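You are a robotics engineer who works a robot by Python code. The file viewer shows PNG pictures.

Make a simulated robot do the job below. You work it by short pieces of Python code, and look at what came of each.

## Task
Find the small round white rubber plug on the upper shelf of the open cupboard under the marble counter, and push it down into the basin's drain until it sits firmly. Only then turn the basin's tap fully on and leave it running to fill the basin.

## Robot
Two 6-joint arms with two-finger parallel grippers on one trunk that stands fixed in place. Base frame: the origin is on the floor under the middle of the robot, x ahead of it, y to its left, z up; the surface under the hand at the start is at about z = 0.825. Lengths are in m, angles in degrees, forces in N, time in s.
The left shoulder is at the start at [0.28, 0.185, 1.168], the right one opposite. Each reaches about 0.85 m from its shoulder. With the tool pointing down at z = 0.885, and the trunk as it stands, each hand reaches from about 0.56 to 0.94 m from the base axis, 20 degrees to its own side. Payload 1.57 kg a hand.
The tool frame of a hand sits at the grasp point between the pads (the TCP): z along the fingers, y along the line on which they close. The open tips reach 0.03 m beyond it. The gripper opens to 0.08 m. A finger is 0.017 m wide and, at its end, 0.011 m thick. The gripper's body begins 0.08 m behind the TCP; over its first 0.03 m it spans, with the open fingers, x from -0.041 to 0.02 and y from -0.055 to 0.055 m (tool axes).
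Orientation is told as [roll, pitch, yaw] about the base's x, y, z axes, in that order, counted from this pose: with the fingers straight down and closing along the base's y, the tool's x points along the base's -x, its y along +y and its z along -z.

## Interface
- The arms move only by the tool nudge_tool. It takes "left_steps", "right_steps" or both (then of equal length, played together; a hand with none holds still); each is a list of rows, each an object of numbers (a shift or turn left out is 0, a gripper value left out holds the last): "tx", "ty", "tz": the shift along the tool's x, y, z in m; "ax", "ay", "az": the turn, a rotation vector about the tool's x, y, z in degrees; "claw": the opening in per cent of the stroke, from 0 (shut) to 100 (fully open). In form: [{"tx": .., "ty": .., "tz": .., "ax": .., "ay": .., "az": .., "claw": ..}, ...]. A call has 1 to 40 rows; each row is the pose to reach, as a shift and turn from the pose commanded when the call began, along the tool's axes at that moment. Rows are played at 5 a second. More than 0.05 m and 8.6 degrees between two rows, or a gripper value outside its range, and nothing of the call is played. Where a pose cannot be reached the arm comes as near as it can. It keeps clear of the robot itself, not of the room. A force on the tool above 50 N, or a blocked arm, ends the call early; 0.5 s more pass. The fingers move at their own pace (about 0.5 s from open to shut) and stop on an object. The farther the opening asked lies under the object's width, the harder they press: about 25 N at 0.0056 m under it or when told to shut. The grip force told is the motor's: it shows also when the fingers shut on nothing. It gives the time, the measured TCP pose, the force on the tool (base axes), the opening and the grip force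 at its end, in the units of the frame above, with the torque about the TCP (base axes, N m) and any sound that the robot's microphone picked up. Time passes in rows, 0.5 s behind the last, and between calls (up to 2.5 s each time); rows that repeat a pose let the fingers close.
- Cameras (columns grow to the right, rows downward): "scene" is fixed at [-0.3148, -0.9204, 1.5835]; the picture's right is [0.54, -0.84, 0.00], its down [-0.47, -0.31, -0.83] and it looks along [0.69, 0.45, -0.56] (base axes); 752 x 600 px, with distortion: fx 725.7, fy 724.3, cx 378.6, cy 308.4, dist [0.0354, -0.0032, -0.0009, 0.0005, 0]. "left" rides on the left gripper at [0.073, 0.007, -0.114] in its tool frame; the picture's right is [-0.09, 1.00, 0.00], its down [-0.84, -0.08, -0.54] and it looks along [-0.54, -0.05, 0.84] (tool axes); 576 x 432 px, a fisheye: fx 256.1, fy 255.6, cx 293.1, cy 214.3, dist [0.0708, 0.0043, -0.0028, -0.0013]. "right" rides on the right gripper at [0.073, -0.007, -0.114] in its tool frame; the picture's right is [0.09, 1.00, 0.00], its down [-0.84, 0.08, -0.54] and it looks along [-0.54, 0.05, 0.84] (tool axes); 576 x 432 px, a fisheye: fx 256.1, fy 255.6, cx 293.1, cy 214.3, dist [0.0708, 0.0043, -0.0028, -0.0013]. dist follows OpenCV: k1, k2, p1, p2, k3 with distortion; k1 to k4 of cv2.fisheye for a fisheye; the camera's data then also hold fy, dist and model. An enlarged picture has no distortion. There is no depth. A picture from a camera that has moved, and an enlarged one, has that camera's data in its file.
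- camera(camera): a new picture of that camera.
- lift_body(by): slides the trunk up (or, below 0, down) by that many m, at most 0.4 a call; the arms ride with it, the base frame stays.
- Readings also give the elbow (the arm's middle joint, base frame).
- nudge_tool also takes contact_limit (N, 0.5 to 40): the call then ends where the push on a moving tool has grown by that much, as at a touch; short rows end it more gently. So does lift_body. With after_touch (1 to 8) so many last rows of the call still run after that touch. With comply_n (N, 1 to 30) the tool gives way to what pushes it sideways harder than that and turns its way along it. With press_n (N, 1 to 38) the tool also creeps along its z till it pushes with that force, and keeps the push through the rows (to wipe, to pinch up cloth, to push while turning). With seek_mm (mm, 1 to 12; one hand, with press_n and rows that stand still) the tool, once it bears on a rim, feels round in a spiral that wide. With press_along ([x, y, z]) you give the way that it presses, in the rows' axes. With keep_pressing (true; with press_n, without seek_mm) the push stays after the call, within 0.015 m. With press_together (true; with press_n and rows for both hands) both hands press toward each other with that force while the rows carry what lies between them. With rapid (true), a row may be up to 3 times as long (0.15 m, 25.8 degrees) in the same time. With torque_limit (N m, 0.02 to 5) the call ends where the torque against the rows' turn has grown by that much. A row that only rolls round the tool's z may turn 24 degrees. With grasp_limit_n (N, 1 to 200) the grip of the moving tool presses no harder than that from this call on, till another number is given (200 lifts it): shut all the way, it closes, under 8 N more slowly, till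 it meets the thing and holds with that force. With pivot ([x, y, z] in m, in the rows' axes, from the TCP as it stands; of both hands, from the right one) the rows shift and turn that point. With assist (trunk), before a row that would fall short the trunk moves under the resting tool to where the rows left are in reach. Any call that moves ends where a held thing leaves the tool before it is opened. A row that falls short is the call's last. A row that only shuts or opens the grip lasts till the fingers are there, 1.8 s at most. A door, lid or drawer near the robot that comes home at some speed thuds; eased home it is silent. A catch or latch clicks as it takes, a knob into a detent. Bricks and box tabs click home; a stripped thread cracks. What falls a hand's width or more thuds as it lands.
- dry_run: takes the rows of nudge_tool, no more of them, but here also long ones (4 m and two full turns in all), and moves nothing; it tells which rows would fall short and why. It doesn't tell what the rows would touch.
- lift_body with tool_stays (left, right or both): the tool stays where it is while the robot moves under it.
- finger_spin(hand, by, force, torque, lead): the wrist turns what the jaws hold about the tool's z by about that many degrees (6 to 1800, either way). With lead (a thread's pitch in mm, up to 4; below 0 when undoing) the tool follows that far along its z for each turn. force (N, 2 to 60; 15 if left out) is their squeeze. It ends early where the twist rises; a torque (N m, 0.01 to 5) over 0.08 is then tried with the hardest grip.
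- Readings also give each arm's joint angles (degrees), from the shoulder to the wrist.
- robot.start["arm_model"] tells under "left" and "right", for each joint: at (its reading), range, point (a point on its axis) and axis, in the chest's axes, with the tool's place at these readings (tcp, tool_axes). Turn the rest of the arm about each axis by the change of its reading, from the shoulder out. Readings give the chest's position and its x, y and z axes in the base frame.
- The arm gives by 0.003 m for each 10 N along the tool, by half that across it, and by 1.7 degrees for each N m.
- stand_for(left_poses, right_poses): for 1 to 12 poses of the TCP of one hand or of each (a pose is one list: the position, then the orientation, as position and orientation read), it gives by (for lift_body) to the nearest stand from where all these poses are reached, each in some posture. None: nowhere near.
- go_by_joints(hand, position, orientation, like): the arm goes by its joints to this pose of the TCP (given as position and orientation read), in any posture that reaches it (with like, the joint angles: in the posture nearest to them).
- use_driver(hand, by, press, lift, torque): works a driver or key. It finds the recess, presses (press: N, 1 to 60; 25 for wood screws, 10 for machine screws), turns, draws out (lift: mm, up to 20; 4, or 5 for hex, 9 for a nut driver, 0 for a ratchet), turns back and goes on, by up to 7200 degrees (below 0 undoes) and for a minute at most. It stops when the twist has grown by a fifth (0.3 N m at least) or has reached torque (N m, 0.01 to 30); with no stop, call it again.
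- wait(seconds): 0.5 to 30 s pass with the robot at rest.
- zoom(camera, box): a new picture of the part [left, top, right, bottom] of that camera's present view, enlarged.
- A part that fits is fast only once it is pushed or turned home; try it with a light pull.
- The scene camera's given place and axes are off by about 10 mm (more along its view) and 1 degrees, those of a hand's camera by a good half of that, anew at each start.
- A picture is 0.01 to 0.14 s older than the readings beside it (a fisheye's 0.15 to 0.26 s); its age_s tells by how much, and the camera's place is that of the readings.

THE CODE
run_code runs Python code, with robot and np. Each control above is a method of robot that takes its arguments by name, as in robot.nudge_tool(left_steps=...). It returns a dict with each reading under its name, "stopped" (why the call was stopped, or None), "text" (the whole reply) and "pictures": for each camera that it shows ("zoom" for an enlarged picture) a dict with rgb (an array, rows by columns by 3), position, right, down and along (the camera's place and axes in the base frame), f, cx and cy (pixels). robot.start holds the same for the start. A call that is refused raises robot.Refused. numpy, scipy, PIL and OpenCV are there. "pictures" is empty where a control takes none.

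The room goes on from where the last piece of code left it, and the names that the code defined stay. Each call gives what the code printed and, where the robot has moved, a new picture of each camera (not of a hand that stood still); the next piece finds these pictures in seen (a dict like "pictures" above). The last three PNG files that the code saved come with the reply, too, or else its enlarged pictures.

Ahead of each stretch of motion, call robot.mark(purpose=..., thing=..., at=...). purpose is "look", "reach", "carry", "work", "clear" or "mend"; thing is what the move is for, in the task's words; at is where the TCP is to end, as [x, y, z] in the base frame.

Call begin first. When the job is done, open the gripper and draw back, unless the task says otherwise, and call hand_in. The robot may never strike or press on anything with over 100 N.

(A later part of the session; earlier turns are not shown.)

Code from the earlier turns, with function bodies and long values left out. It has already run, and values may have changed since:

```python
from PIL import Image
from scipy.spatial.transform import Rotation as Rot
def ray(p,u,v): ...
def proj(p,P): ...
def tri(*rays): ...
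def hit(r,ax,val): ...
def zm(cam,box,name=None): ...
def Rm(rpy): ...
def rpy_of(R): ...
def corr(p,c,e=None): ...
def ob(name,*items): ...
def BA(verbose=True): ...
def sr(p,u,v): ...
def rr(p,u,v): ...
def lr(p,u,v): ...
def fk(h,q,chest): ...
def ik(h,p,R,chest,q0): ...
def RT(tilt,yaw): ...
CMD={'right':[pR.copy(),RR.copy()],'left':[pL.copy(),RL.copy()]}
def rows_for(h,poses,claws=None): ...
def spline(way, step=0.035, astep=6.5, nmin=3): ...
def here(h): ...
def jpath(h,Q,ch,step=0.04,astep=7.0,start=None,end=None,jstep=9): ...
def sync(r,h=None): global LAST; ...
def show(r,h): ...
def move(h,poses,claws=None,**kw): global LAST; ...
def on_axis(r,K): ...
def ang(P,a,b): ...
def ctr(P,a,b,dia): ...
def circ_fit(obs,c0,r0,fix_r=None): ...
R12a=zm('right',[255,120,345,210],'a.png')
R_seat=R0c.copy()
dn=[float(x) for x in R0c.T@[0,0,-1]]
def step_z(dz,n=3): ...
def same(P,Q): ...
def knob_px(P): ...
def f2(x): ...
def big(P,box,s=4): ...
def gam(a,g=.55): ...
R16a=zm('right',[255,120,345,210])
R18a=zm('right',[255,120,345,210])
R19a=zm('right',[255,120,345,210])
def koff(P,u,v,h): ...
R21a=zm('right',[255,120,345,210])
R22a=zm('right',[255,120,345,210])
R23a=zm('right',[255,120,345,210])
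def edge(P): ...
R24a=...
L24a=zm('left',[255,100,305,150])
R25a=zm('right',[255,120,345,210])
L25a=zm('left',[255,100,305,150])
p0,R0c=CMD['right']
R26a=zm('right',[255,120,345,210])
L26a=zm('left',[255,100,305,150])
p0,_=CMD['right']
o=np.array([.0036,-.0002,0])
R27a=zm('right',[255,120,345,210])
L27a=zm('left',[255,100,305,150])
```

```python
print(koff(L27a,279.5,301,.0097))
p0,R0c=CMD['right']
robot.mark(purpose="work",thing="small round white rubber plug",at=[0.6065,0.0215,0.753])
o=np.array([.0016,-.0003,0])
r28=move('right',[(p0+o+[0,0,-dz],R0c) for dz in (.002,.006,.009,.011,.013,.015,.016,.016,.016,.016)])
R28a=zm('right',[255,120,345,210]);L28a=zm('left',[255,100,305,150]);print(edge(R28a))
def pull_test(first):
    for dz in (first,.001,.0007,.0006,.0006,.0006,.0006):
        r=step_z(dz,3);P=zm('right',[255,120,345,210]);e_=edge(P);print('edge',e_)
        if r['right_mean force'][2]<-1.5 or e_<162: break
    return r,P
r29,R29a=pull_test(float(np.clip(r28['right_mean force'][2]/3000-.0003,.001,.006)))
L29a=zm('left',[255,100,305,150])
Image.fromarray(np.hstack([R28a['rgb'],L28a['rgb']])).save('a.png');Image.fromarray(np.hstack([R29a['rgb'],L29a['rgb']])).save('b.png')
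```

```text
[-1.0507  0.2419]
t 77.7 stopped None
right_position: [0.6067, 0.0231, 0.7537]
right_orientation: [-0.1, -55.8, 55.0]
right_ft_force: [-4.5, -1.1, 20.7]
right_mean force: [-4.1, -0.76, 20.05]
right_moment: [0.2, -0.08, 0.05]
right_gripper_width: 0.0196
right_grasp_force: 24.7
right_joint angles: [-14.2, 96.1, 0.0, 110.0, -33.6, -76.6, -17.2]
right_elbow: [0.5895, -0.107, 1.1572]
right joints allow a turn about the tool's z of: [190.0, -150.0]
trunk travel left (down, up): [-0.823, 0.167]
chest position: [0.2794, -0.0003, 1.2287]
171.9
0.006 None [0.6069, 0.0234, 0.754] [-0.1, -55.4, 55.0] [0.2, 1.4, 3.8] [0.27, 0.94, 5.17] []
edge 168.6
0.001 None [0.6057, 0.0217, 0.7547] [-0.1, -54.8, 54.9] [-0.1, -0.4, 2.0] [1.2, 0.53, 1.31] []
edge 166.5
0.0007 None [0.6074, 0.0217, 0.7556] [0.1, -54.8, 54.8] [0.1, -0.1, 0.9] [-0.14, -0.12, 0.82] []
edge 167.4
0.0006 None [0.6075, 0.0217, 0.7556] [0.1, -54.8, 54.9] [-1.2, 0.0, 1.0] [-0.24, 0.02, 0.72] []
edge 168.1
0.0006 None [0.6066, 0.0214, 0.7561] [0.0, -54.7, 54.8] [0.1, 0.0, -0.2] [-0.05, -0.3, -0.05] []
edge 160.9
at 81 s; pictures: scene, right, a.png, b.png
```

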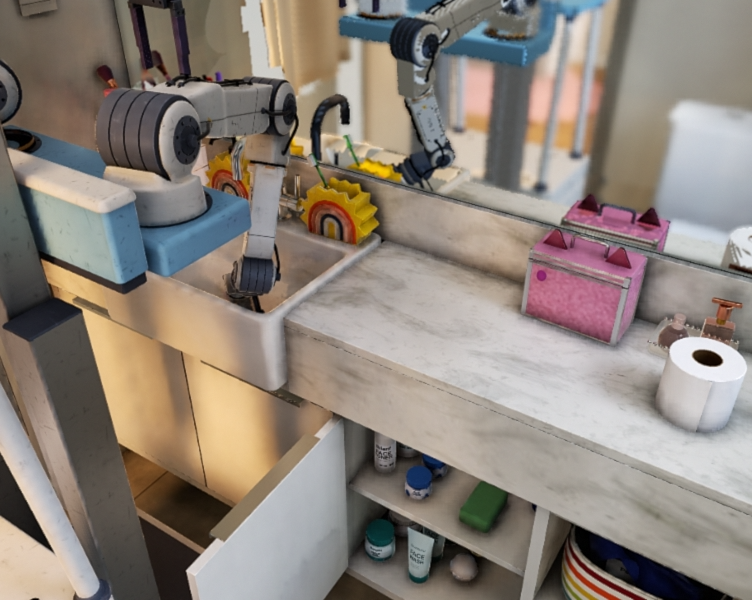

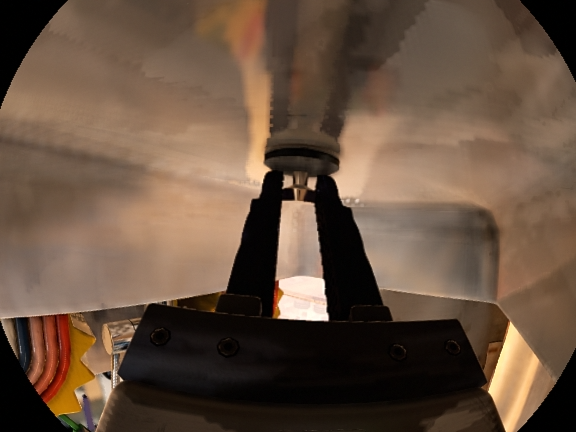

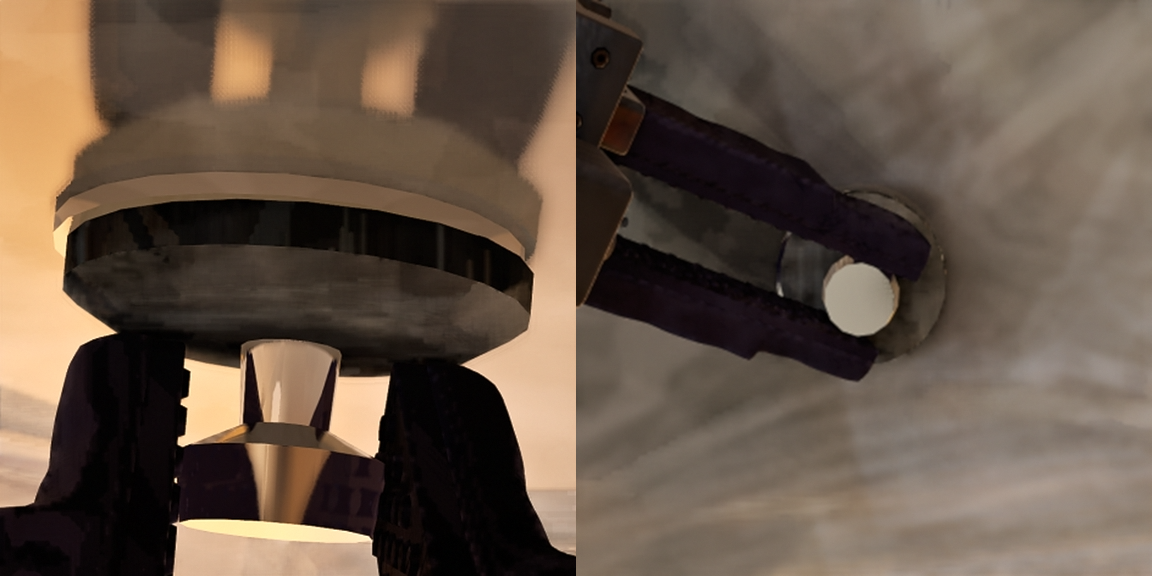

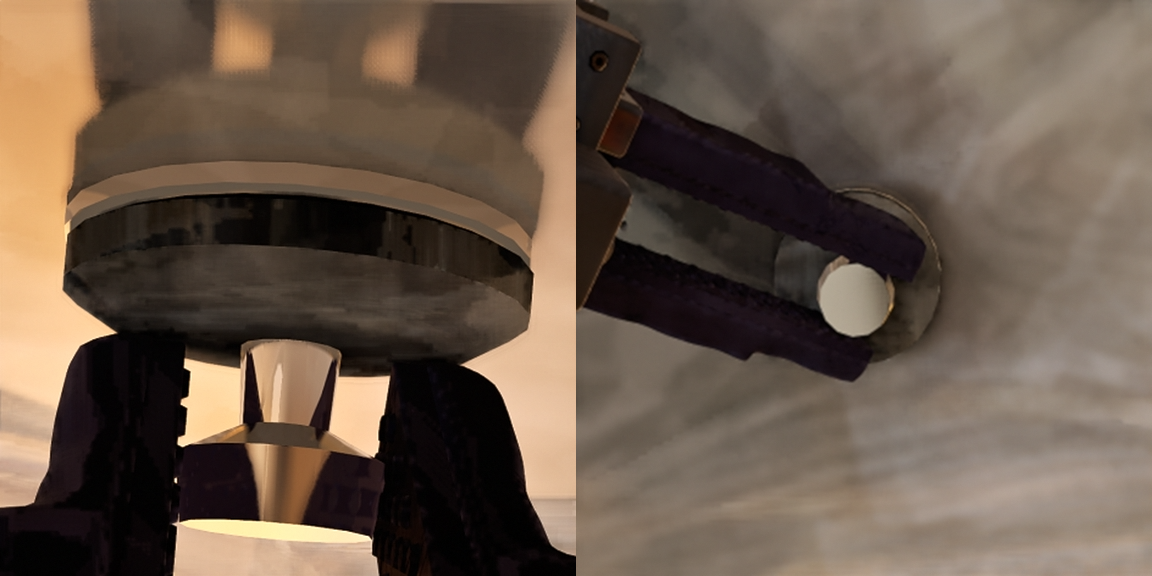

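```python
p0,R0c=CMD['right'];pA=p0.copy()
r30=move('right',[(p0+[0,0,-.0012],R0c)]*2+[(p0+[0,0,-.0012],R0c),(p0+[0,0,-.0025],R0c)],[0,0,33,33])
p0,R0c=CMD['right']
r31=move('right',[(p0+[-.0006*a,-.0004*a,-.0135*a],R0c) for a in (.15,.35,.55,.75,.9,1,1,1,1)])
fz=r31['right_mean force'][2]
if fz<42 and not r31['stopped']: r31=step_z(-(44-fz)/3200,5)
R31a=zm('right',[255,120,345,210]);L31a=zm('left',[255,100,305,150]);print(edge(R31a),CMD['right'][0]-pA)
Image.fromarray(np.hstack([R31a['rgb'],L31a['rgb']])).save('a.png')
```

```text
t 82.4 stopped None
right_position: [0.6069, 0.022, 0.754]
right_orientation: [-0.1, -54.8, 54.8]
right_ft_force: [0.4, -0.1, 3.2]
right_moment: [0.04, -0.02, 0.03]
right_gripper_width: 0.0262
right_grasp_force: 0.2
right_joint angles: [-14.3, 95.5, 0.0, 110.6, -33.2, -75.9, -17.1]
right_elbow: [0.5964, -0.1067, 1.1601]
right joints allow a turn about the tool's z of: [190.0, -150.0]
trunk travel left (down, up): [-0.823, 0.167]
chest position: [0.28, -0.0002, 1.2285]
t 84.2 stopped None
right_position: [0.6098, 0.0225, 0.7522]
right_orientation: [0.1, -57.5, 55.1]
right_ft_force: [-1.1, 1.1, 36.0]
right_mean force: [-0.96, 0.74, 35.82]
right_moment: [0.7, -0.3, 0.0]
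right_gripper_width: 0.0269
right_grasp_force: 1.4
right_joint angles: [-13.1, 97.3, 0.0, 108.3, -35.3, -77.7, -17.1]
right_elbow: [0.593, -0.1112, 1.1501]
right joints allow a turn about the tool's z of: [180.0, -150.0]
trunk travel left (down, up): [-0.823, 0.167]
chest position: [0.2777, 0.0003, 1.2278]
-0.00255625 None [0.6098, 0.0225, 0.7524] [0.2, -57.9, 55.0] [0.1, 2.1, 39.8] [-0.14, 0.82, 39.97] []
185.7 [-0.0006 -0.0004 -0.0186]
at 85 s; pictures: scene, right, a.png
```

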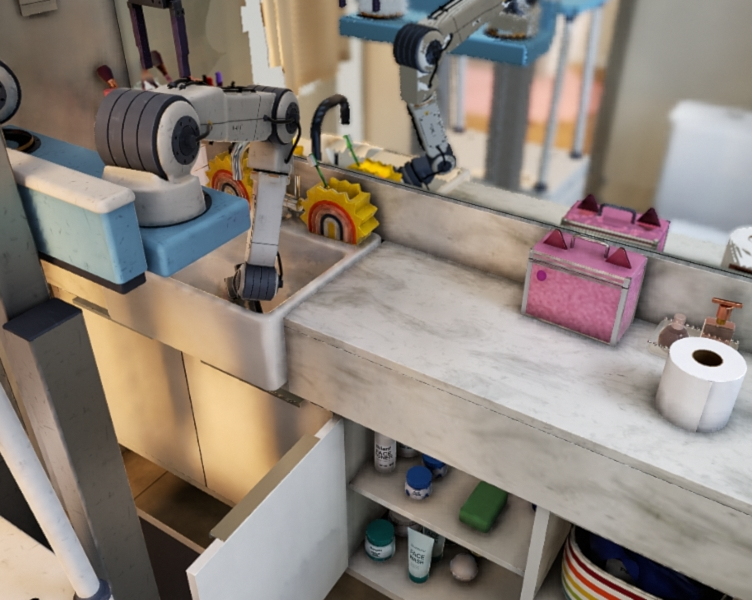

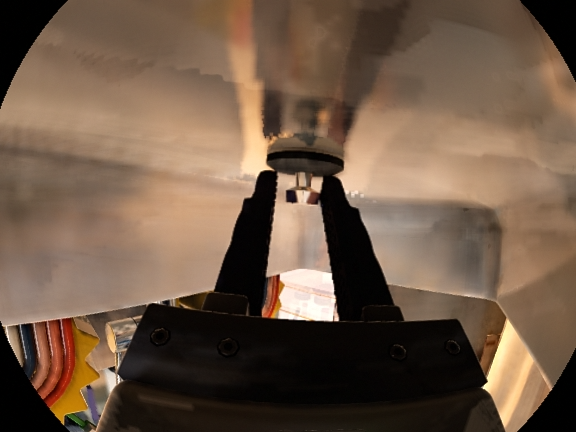

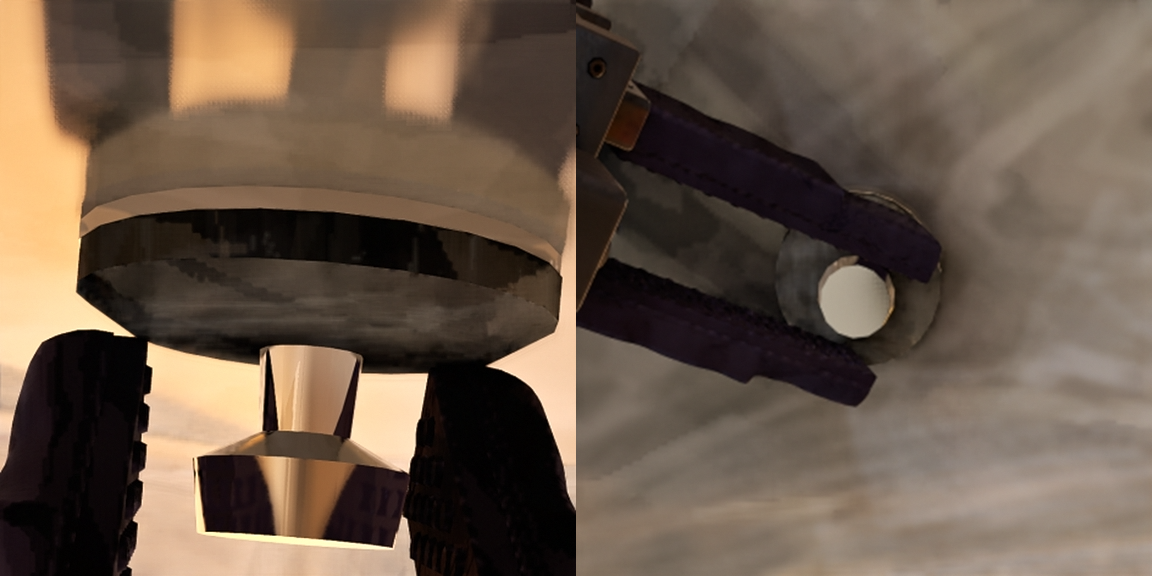

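```python
p0,R0c=CMD['right'];pB=pA+[0,0,-.0005]
r32=move('right',[(p0+(pB-p0)*a,R0c) for a in (.3,.65,.9,1,1)])
R32a=zm('right',[255,120,345,210]);L32a=zm('left',[255,100,305,150]);print(edge(R32a))
Image.fromarray(np.hstack([R32a['rgb'],L32a['rgb']])).save('a.png')
```

```text
t 86.5 stopped None
right_position: [0.6076, 0.0218, 0.7544]
right_orientation: [0.4, -54.9, 54.7]
right_ft_force: [0.1, 0.8, -0.6]
right_moment: [0.02, 0.01, 0.03]
right_gripper_width: 0.0266
right_grasp_force: 0.0
right_joint angles: [-13.9, 95.2, 0.0, 110.8, -33.8, -75.8, -17.1]
right_elbow: [0.5926, -0.1077, 1.1605]
right joints allow a turn about the tool's z of: [190.0, -150.0]
trunk travel left (down, up): [-0.823, 0.167]
chest position: [0.2802, -0.0011, 1.2275]
167.1
at 87 s; pictures: scene, right, a.png
```

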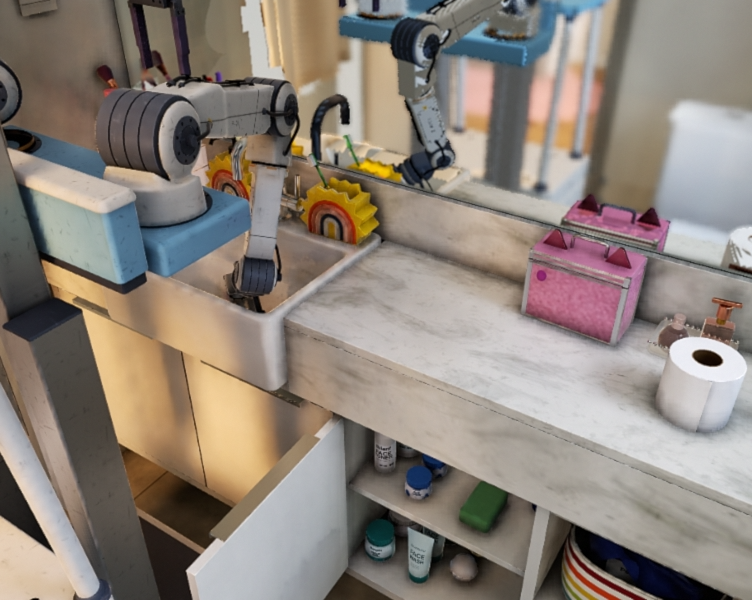

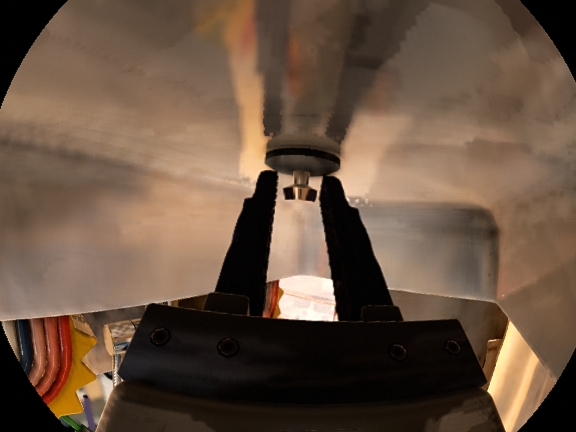

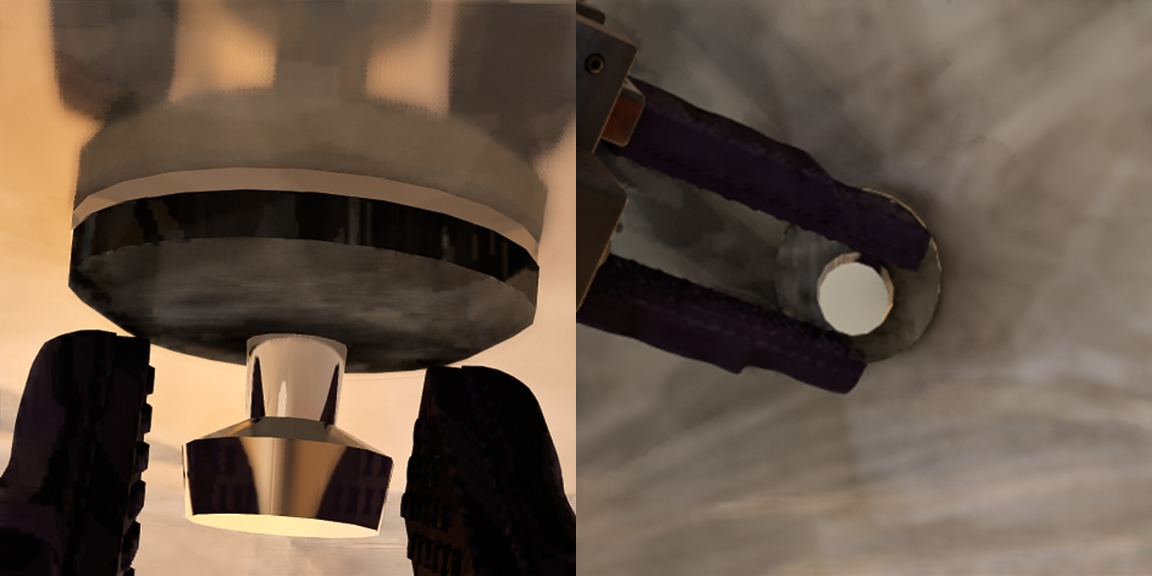

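```python
p0,R0c=CMD['right'];p1=p0+R0c[:,1]*.0005
r33=move('right',[(p1,R0c)]*4,[33,0,0,0],grasp_limit_n=10)
R33a=zm('right',[255,120,345,210]);print(edge(R33a))
for dz in (.0006,.0006,.0005,.0005):
    r34=step_z(dz,3);R34a=zm('right',[255,120,345,210]);e_=edge(R34a);print('edge',e_)
    if r34['right_mean force'][2]<-1.5 or e_<157: break
Image.fromarray(np.hstack([R33a['rgb'],R34a['rgb']])).save('a.png')
```

```text
t 88.0 stopped None
right_position: [0.6058, 0.0217, 0.7558]
right_orientation: [0.4, -55.0, 54.5]
right_ft_force: [1.2, 0.2, 2.5]
right_mean force: [-0.33, 0.04, 2.81]
right_moment: [0.03, 0.04, 0.01]
right_gripper_width: 0.0195
right_grasp_force: 9.3
right_joint angles: [-14.1, 95.2, 0.0, 110.8, -33.7, -75.8, -17.0]
right_elbow: [0.596, -0.1077, 1.1643]
right joints allow a turn about the tool's z of: [190.0, -150.0]
trunk travel left (down, up): [-0.823, 0.167]
chest position: [0.2801, -0.0011, 1.2277]
153.6
0.0006 None [0.6058, 0.0217, 0.7558] [0.5, -54.9, 54.5] [-0.4, 0.0, 0.6] [-0.03, 0.61, 0.52] []
edge 153.0
at 89 s; pictures: scene, right, a.png
```

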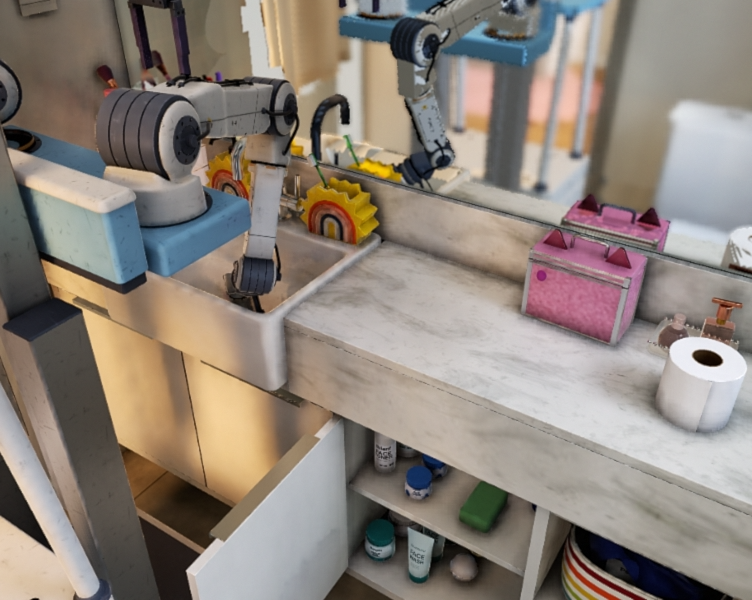

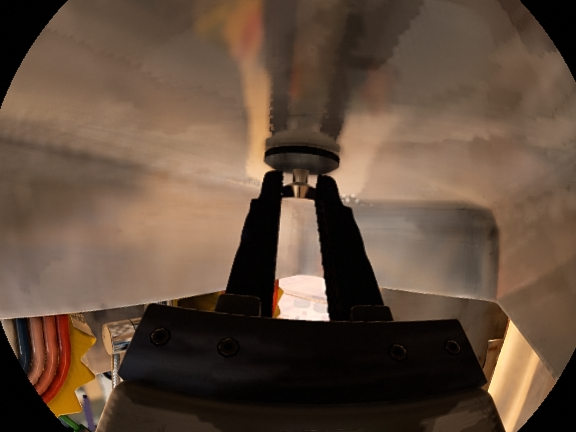

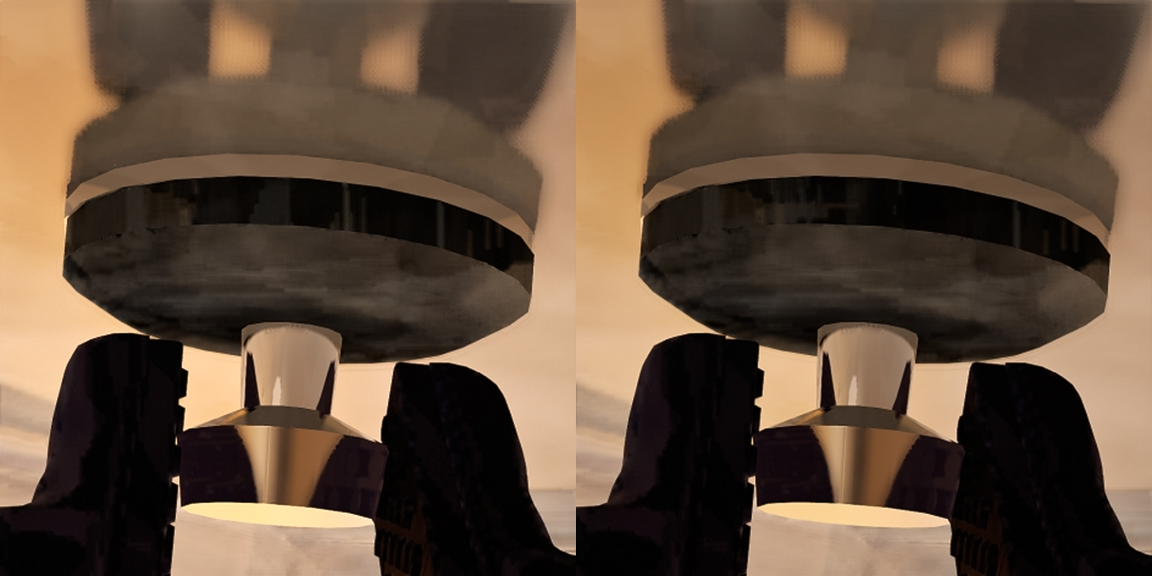

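```python
for dz in (.0006,.0005,.0005,.0005,.0005):
    r35=step_z(dz,3);R35a=zm('right',[255,120,345,210]);e_=edge(R35a);print('edge',e_)
    if r35['right_mean force'][2]<-1.5 or e_<148.5: break
L35a=zm('left',[255,100,305,150])
Image.fromarray(np.hstack([R35a['rgb'],L35a['rgb']])).save('a.png')
```

```text
0.0006 None [0.6065, 0.0225, 0.7547] [0.3, -54.9, 54.7] [-0.3, -0.1, 0.0] [0.19, -0.46, 0.54] []
edge 150.8
0.0005 None [0.6062, 0.0216, 0.7565] [0.3, -54.9, 54.7] [-0.4, 0.1, -1.3] [-0.11, 0.2, 0.15] []
edge 142.2
at 90 s; pictures: scene, a.png
```

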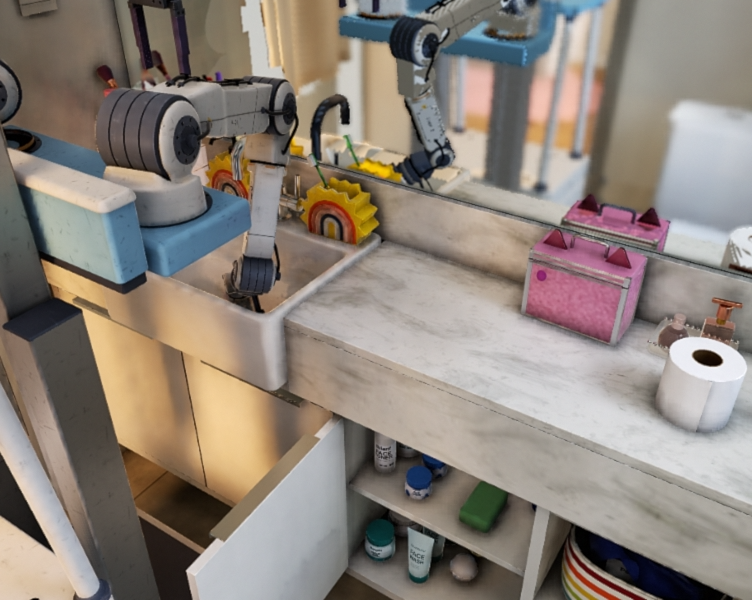

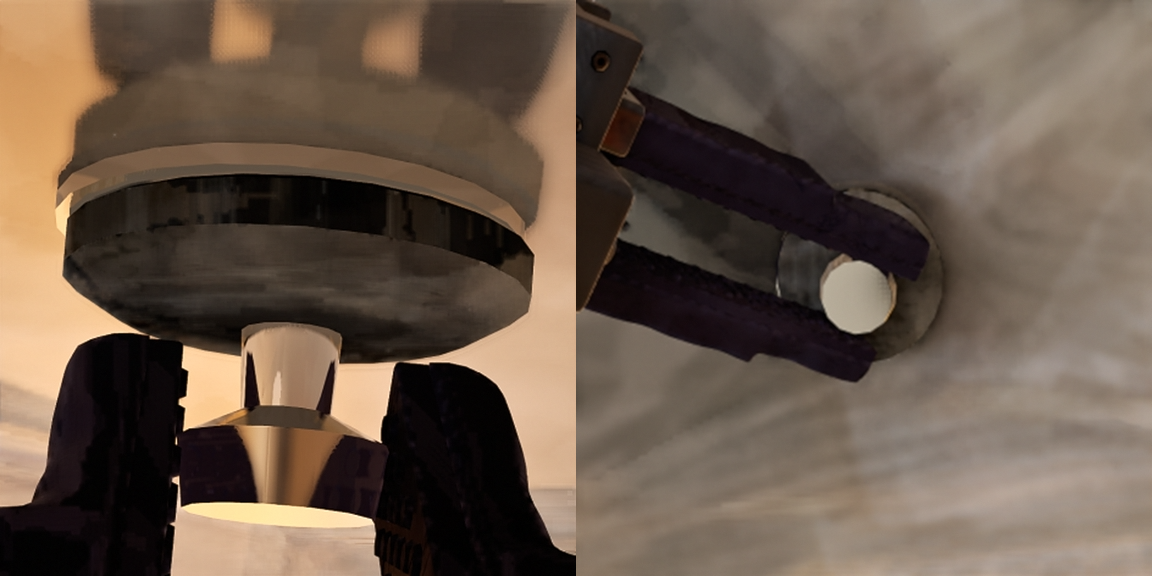

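```python
Image.fromarray(np.vstack([gam(big(P,(30,130,570,380),2),.5) for P in (R29a,R32a,R33a)])).save('a.png')
Image.fromarray(np.vstack([np.hstack([gam(big(P,(180,170,390,380),3),.6) for P in PP]) for PP in ((L29a,L31a),(L32a,L35a))])).save('b.png')
```

```text
at 90 s; pictures: a.png, b.png
```

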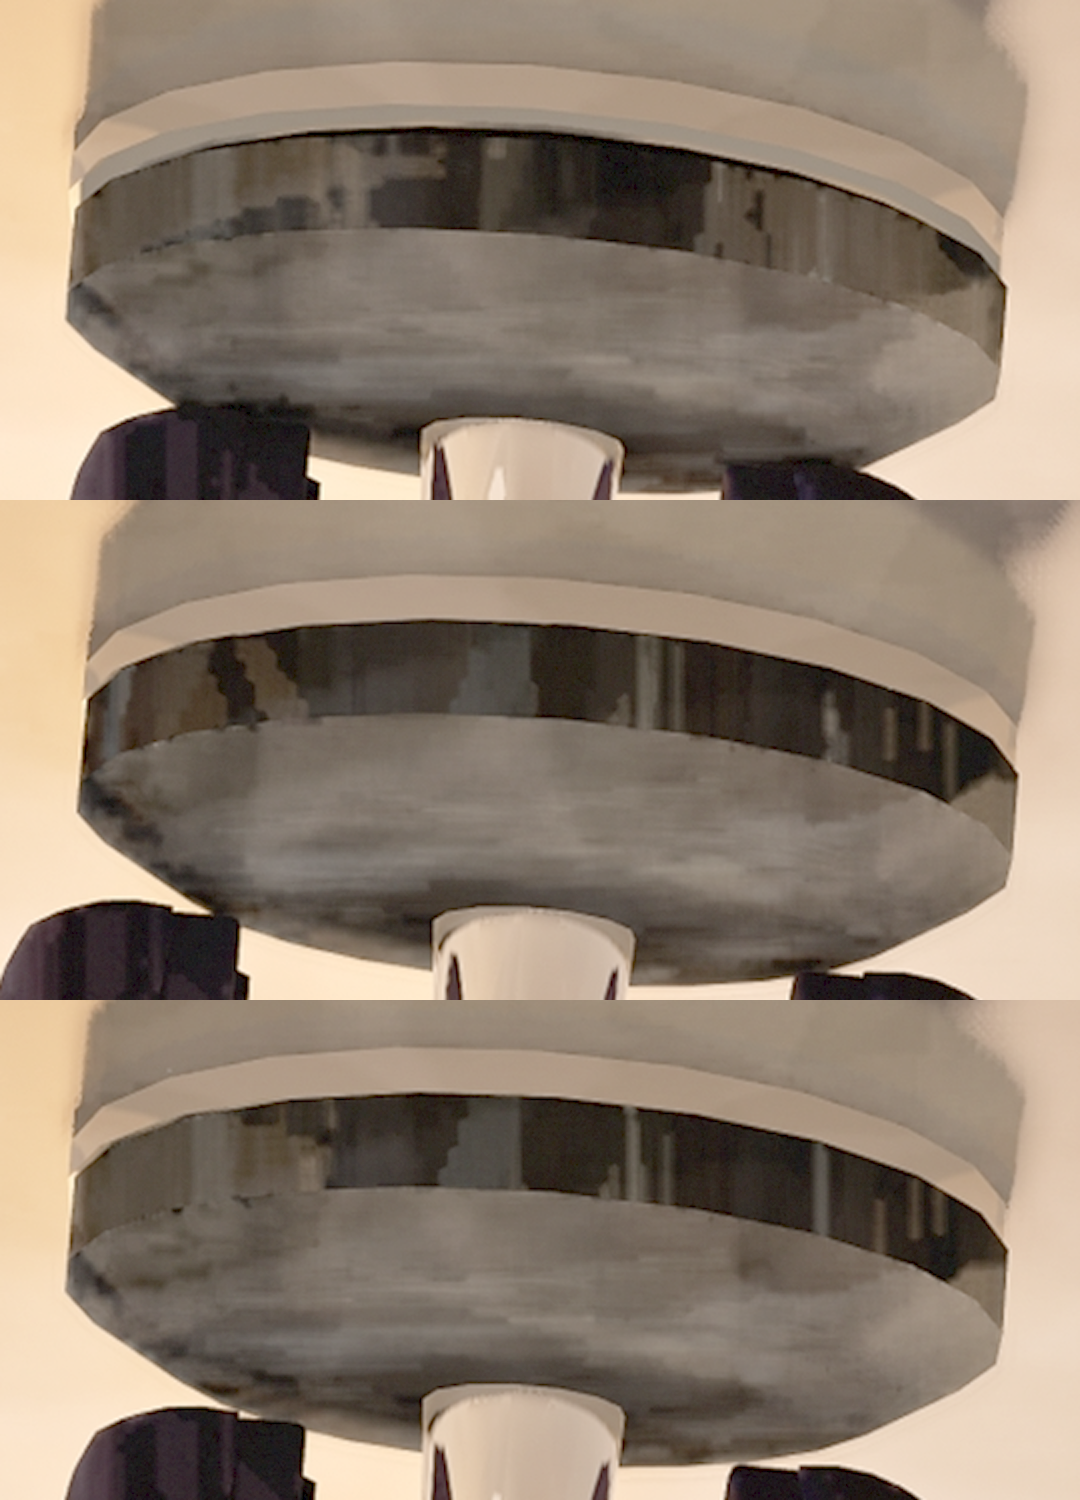

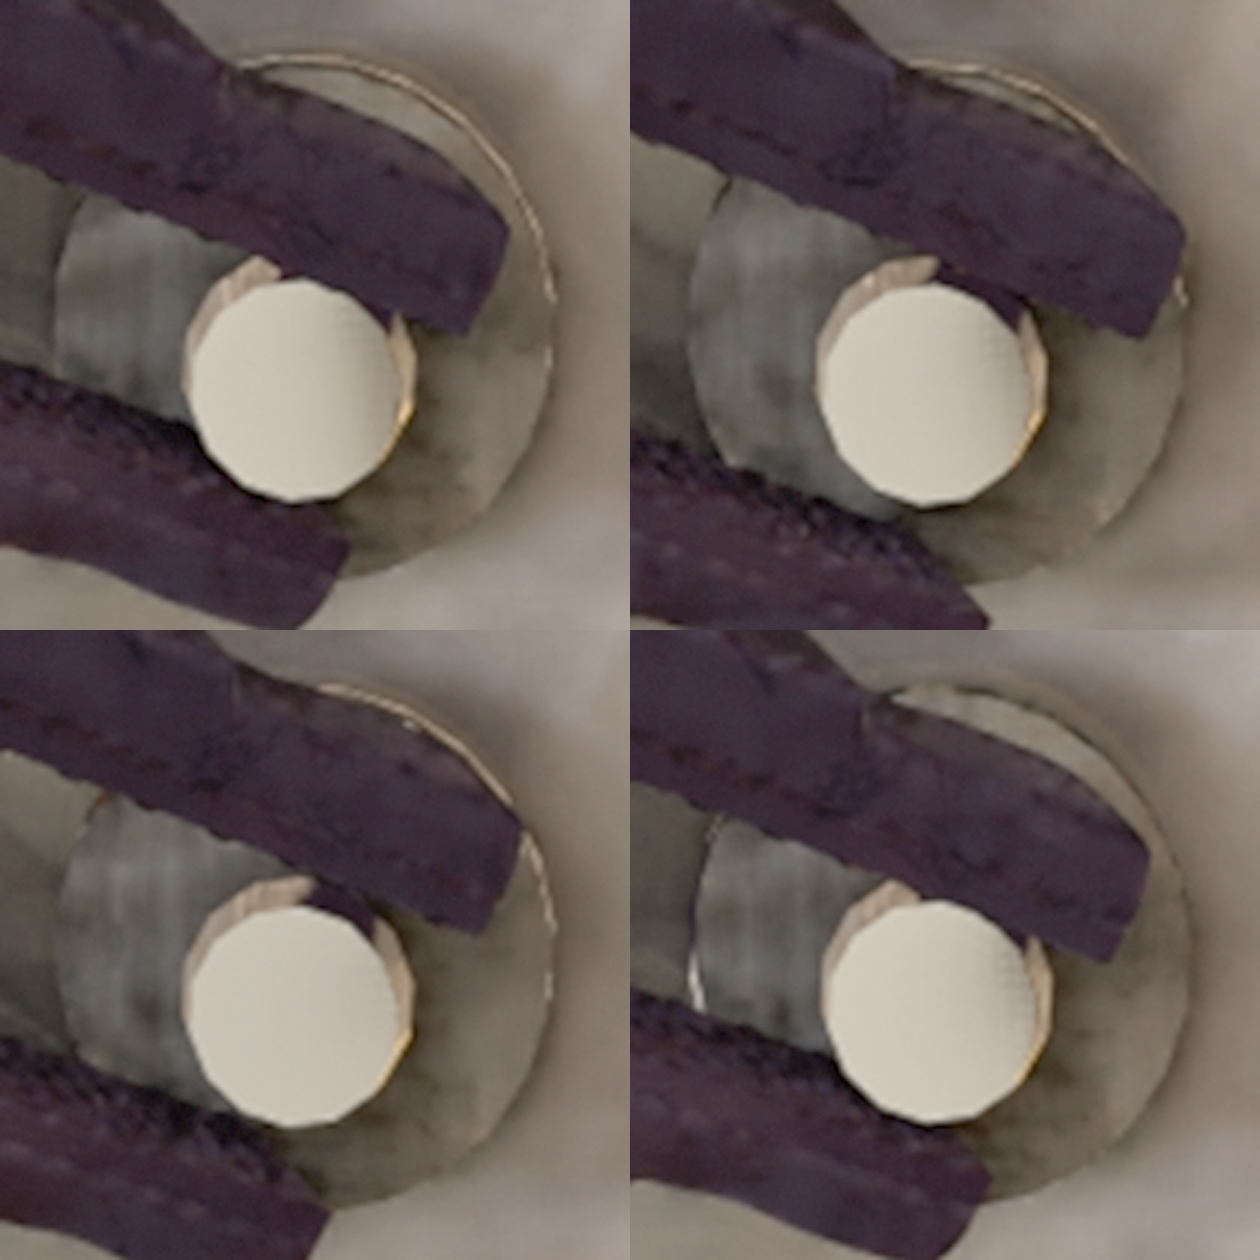

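```python
p0,R0c=CMD['right'];pF=p0.copy()  # 0.8 mm above the seat
robot.mark(purpose="mend",thing="small round white rubber plug",at=[0.6065,0.0215,0.754])
dt=np.array([.014,0,.0317]);c0=p0+R0c@dt+[.0005,-.0006,0]
def pose_at(dz,dyaw,o=(0,0)):
    R=Rot.from_euler('z',dyaw,degrees=True).as_matrix()@R0c
    return (c0+[o[0],o[1],dz]-R@dt,R)
ps=[pose_at(dz,y) for dz,y in [(0.002,0),(.012,0),(.035,1),(.07,3),(.105,5),(.13,7),(.14,8),(.135,9),(.11,10),(.075,11),(.045,11),(.028,11),(.02,11),(.02,11)]]
r36=move('right',ps,[0]*len(ps),grasp_limit_n=200)
R36a=zm('right',[245,90,365,210]);L36a=zm('left',[255,100,305,150])
Image.fromarray(np.hstack([R36a['rgb'],L36a['rgb']])).save('a.png')
L36b=zm('left',[150,60,310,190],'b.png')
```

```text
t 93.2 stopped None
right_position: [0.6114, 0.0206, 0.7766]
right_orientation: [0.4, -54.9, 65.8]
right_ft_force: [0.4, 0.3, -0.8]
right_moment: [-0.03, 0.01, -0.04]
right_gripper_width: 0.0195
right_grasp_force: 24.4
right_joint angles: [-8.2, 90.1, 0.0, 110.5, -48.8, -67.3, -18.7]
right_elbow: [0.6037, -0.1377, 1.1937]
right joints allow a turn about the tool's z of: [190.0, -150.0]
trunk travel left (down, up): [-0.823, 0.167]
chest position: [0.2802, -0.0011, 1.2276]
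at 93 s; pictures: scene, right, a.png, b.png
```

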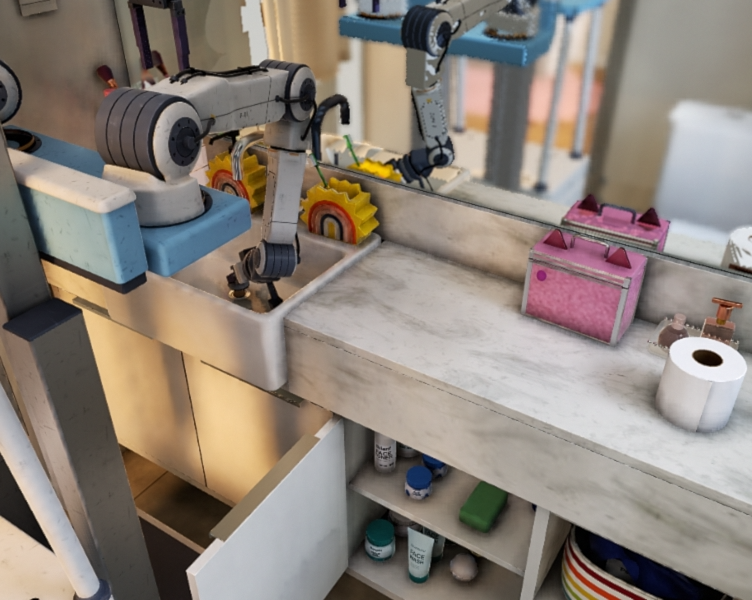

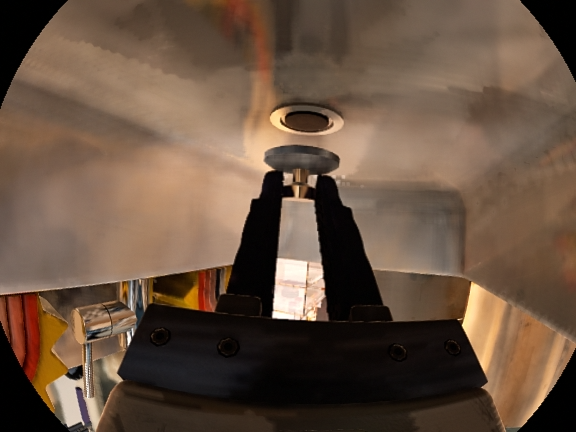

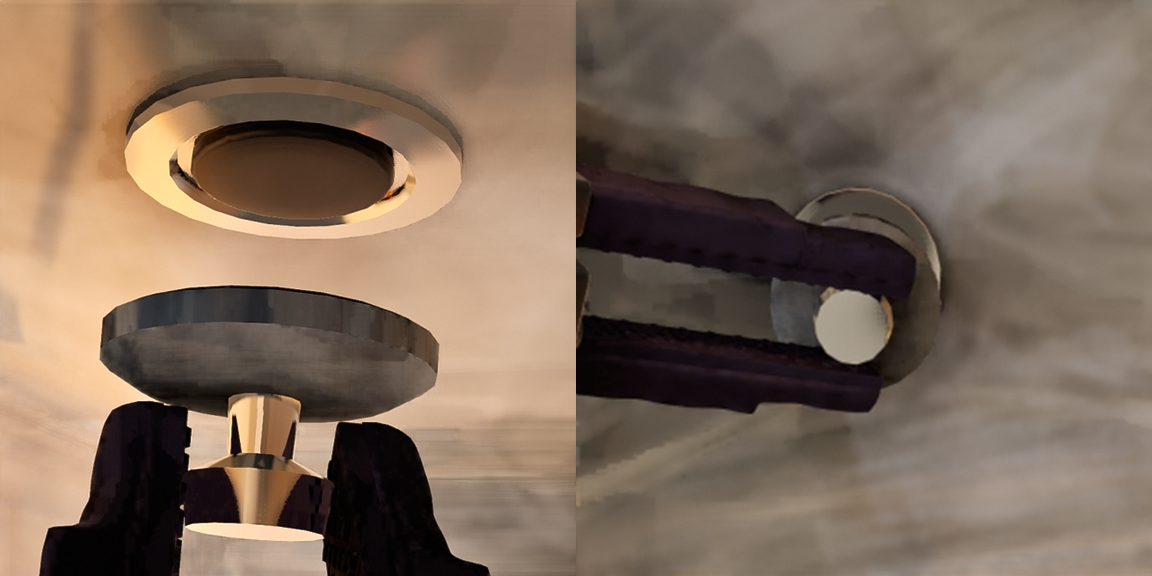

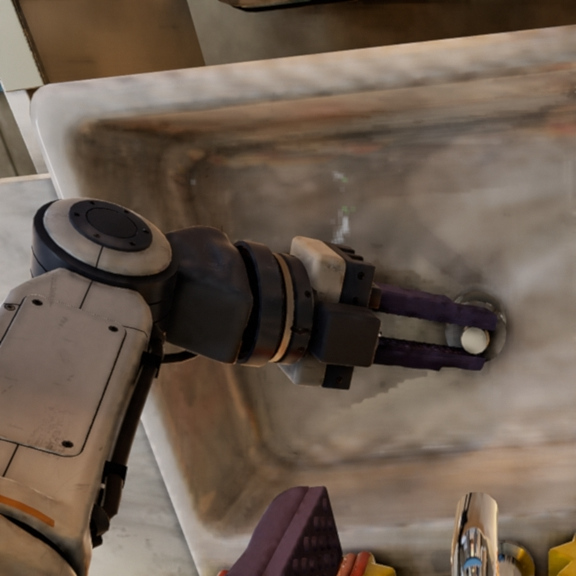

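```python
a=ctr(R36a,(124,160),(461,180),.0457);b2=ctr(R36a,(100,350),(438,372),.0457);print(a,b2,b2-a)
hh=(b2-a)[2]-.0045
ko=koff(L36a,851-576,328,hh)-[.6,-.6];print(hh,ko)
p0,R0c=CMD['right']
o=np.r_[-ko/1000,0]
robot.mark(purpose="work",thing="small round white rubber plug",at=[0.609,0.020,0.754])
r37=move('right',[(p0+o+[0,0,-dz],R0c) for dz in (.002,.008,hh-.009,hh-.008,hh-.008)])
R37a=zm('right',[255,120,345,210]);L37a=zm('left',[255,100,305,150])
Image.fromarray(np.hstack([R37a['rgb'],L37a['rgb']])).save('a.png')
```

```text
[0.6161 0.0337 0.7197] [0.6174 0.0342 0.746 ] [0.0013 0.0005 0.0264]
0.021868660537852695 [ 2.2341 -0.3449]
t 94.6 stopped None
right_position: [0.608, 0.0211, 0.7628]
right_orientation: [0.4, -54.9, 66.0]
right_ft_force: [-0.6, 0.1, -0.9]
right_moment: [0.0, 0.03, 0.01]
right_gripper_width: 0.0195
right_grasp_force: 24.4
right_joint angles: [-8.4, 92.7, 0.0, 108.2, -48.5, -67.5, -18.8]
right_elbow: [0.6033, -0.1369, 1.1779]
right joints allow a turn about the tool's z of: [190.0, -150.0]
trunk travel left (down, up): [-0.823, 0.167]
chest position: [0.2802, -0.0011, 1.2276]
at 95 s; pictures: scene, right, a.png
```

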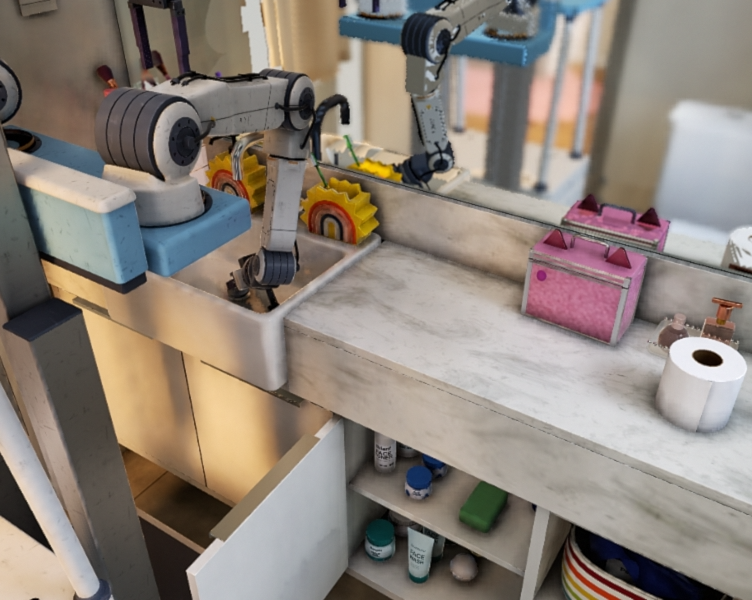

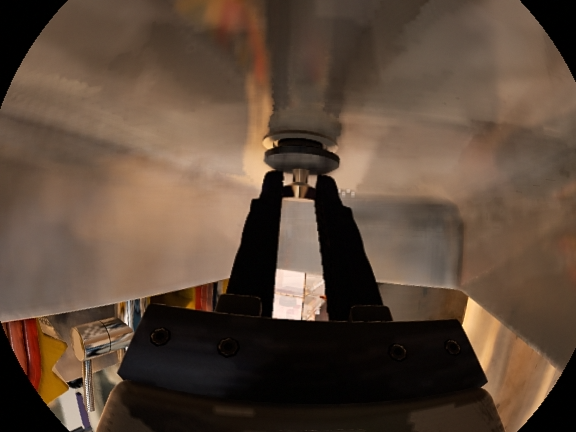

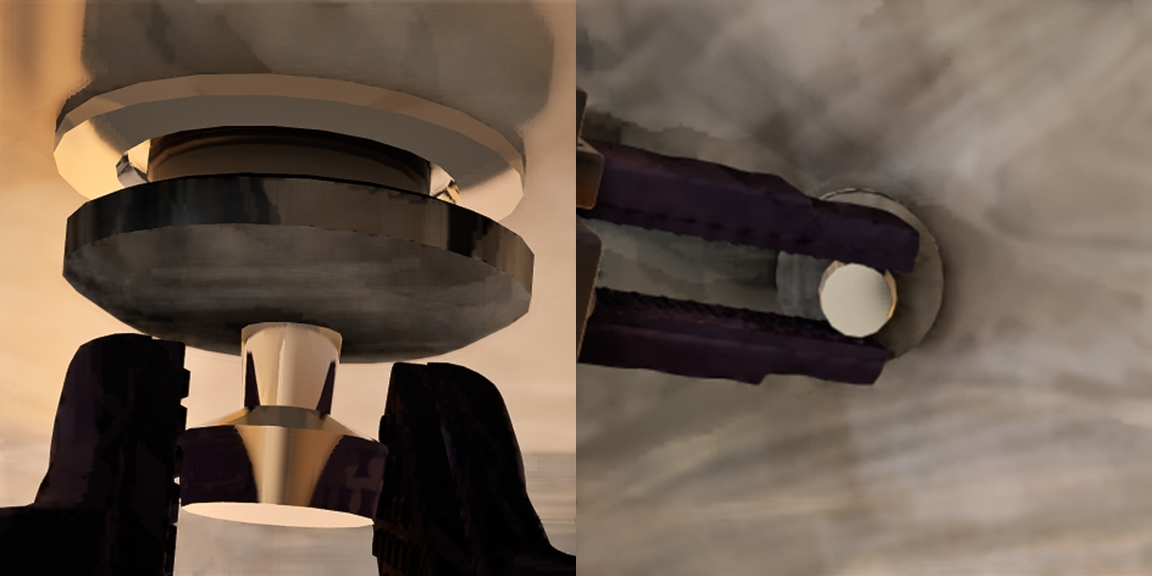

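```python
print(koff(L37a,280.5,300.5,.0078)-[.6,-.6])
p0,R0c=CMD['right'];o=np.array([.0010,-.0009,0])
r38=move('right',[(p0+o+[-.00005*max(0,dz*1000-8),-.00004*max(0,dz*1000-8),-dz],R0c) for dz in (.002,.005,.008,.010,.012,.014,.016,.016,.016,.016,.016)])
R38a=zm('right',[255,120,345,210]);L38a=zm('left',[255,100,305,150]);print(edge(R38a))
p1=p0+o+[0,0,-.0088]
r39=move('right',[((CMD['right'][0]+p1)/2,R0c)]+[(p1,R0c)]*4);print(edge(zm('right',[255,120,345,210])))
for dz in (.0008,.0007,.0006,.0006,.0006,.0006):
    if r39['right_mean force'][2]<-1.5: break
    r39=step_z(dz,3);R39a=zm('right',[255,120,345,210]);e_=edge(R39a);print('edge',e_)
    if e_<147: break
R39a=zm('right',[255,120,345,210]);L39a=zm('left',[255,100,305,150])
Image.fromarray(np.hstack([R38a['rgb'],L38a['rgb']])).save('a.png');Image.fromarray(np.hstack([R39a['rgb'],L39a['rgb']])).save('b.png')
```

```text
[-1.3195  0.9859]
t 96.8 stopped None
right_position: [0.6091, 0.0186, 0.7546]
right_orientation: [0.0, -56.3, 66.2]
right_ft_force: [-1.5, -1.6, 25.4]
right_mean force: [-2.11, -1.09, 24.48]
right_moment: [0.43, -0.08, 0.03]
right_gripper_width: 0.0195
right_grasp_force: 24.2
right_joint angles: [-7.4, 94.8, 0.0, 105.8, -49.9, -68.3, -18.8]
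right_elbow: [0.6021, -0.1435, 1.1643]
right joints allow a turn about the tool's z of: [190.0, -150.0]
trunk travel left (down, up): [-0.823, 0.167]
chest position: [0.2784, 0.0006, 1.2285]
164.9
t 98.0 stopped None
right_position: [0.6093, 0.0192, 0.7565]
right_orientation: [0.2, -55.2, 65.9]
right_ft_force: [0.0, -0.2, 2.7]
right_mean force: [-0.48, -1.54, 5.74]
right_moment: [0.08, -0.02, 0.01]
right_gripper_width: 0.0195
right_grasp_force: 24.9
right_joint angles: [-7.9, 93.9, 0.0, 106.5, -49.1, -67.4, -18.7]
right_elbow: [0.6051, -0.1411, 1.1724]
right joints allow a turn about the tool's z of: [190.0, -150.0]
trunk travel left (down, up): [-0.823, 0.167]
chest position: [0.2794, 0.0003, 1.2274]
158.2
0.0008 None [0.6094, 0.0192, 0.7565] [0.3, -55.1, 65.8] [-0.9, -0.1, 2.3] [-0.72, 0.2, 3.31] []
edge 157.0
0.0007 None [0.6095, 0.0193, 0.7567] [0.3, -54.9, 65.9] [-0.1, 0.5, 1.3] [-0.21, 0.47, 0.58] []
edge 156.0
0.0006 None [0.6095, 0.0193, 0.7567] [0.3, -54.9, 65.9] [0.1, 0.3, -0.6] [-0.65, 0.2, 0.29] []
edge 155.3
0.0006 None [0.6094, 0.0189, 0.7578] [0.3, -54.8, 65.8] [-0.2, 0.2, -0.2] [0.21, -0.06, -0.7] []
edge 149.0
0.0006 None [0.6096, 0.0189, 0.7579] [0.4, -54.8, 65.9] [-0.2, 0.7, 0.0] [0.13, -0.03, -0.64] []
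edge 145.0
at 101 s; pictures: scene, right, a.png, b.png
```

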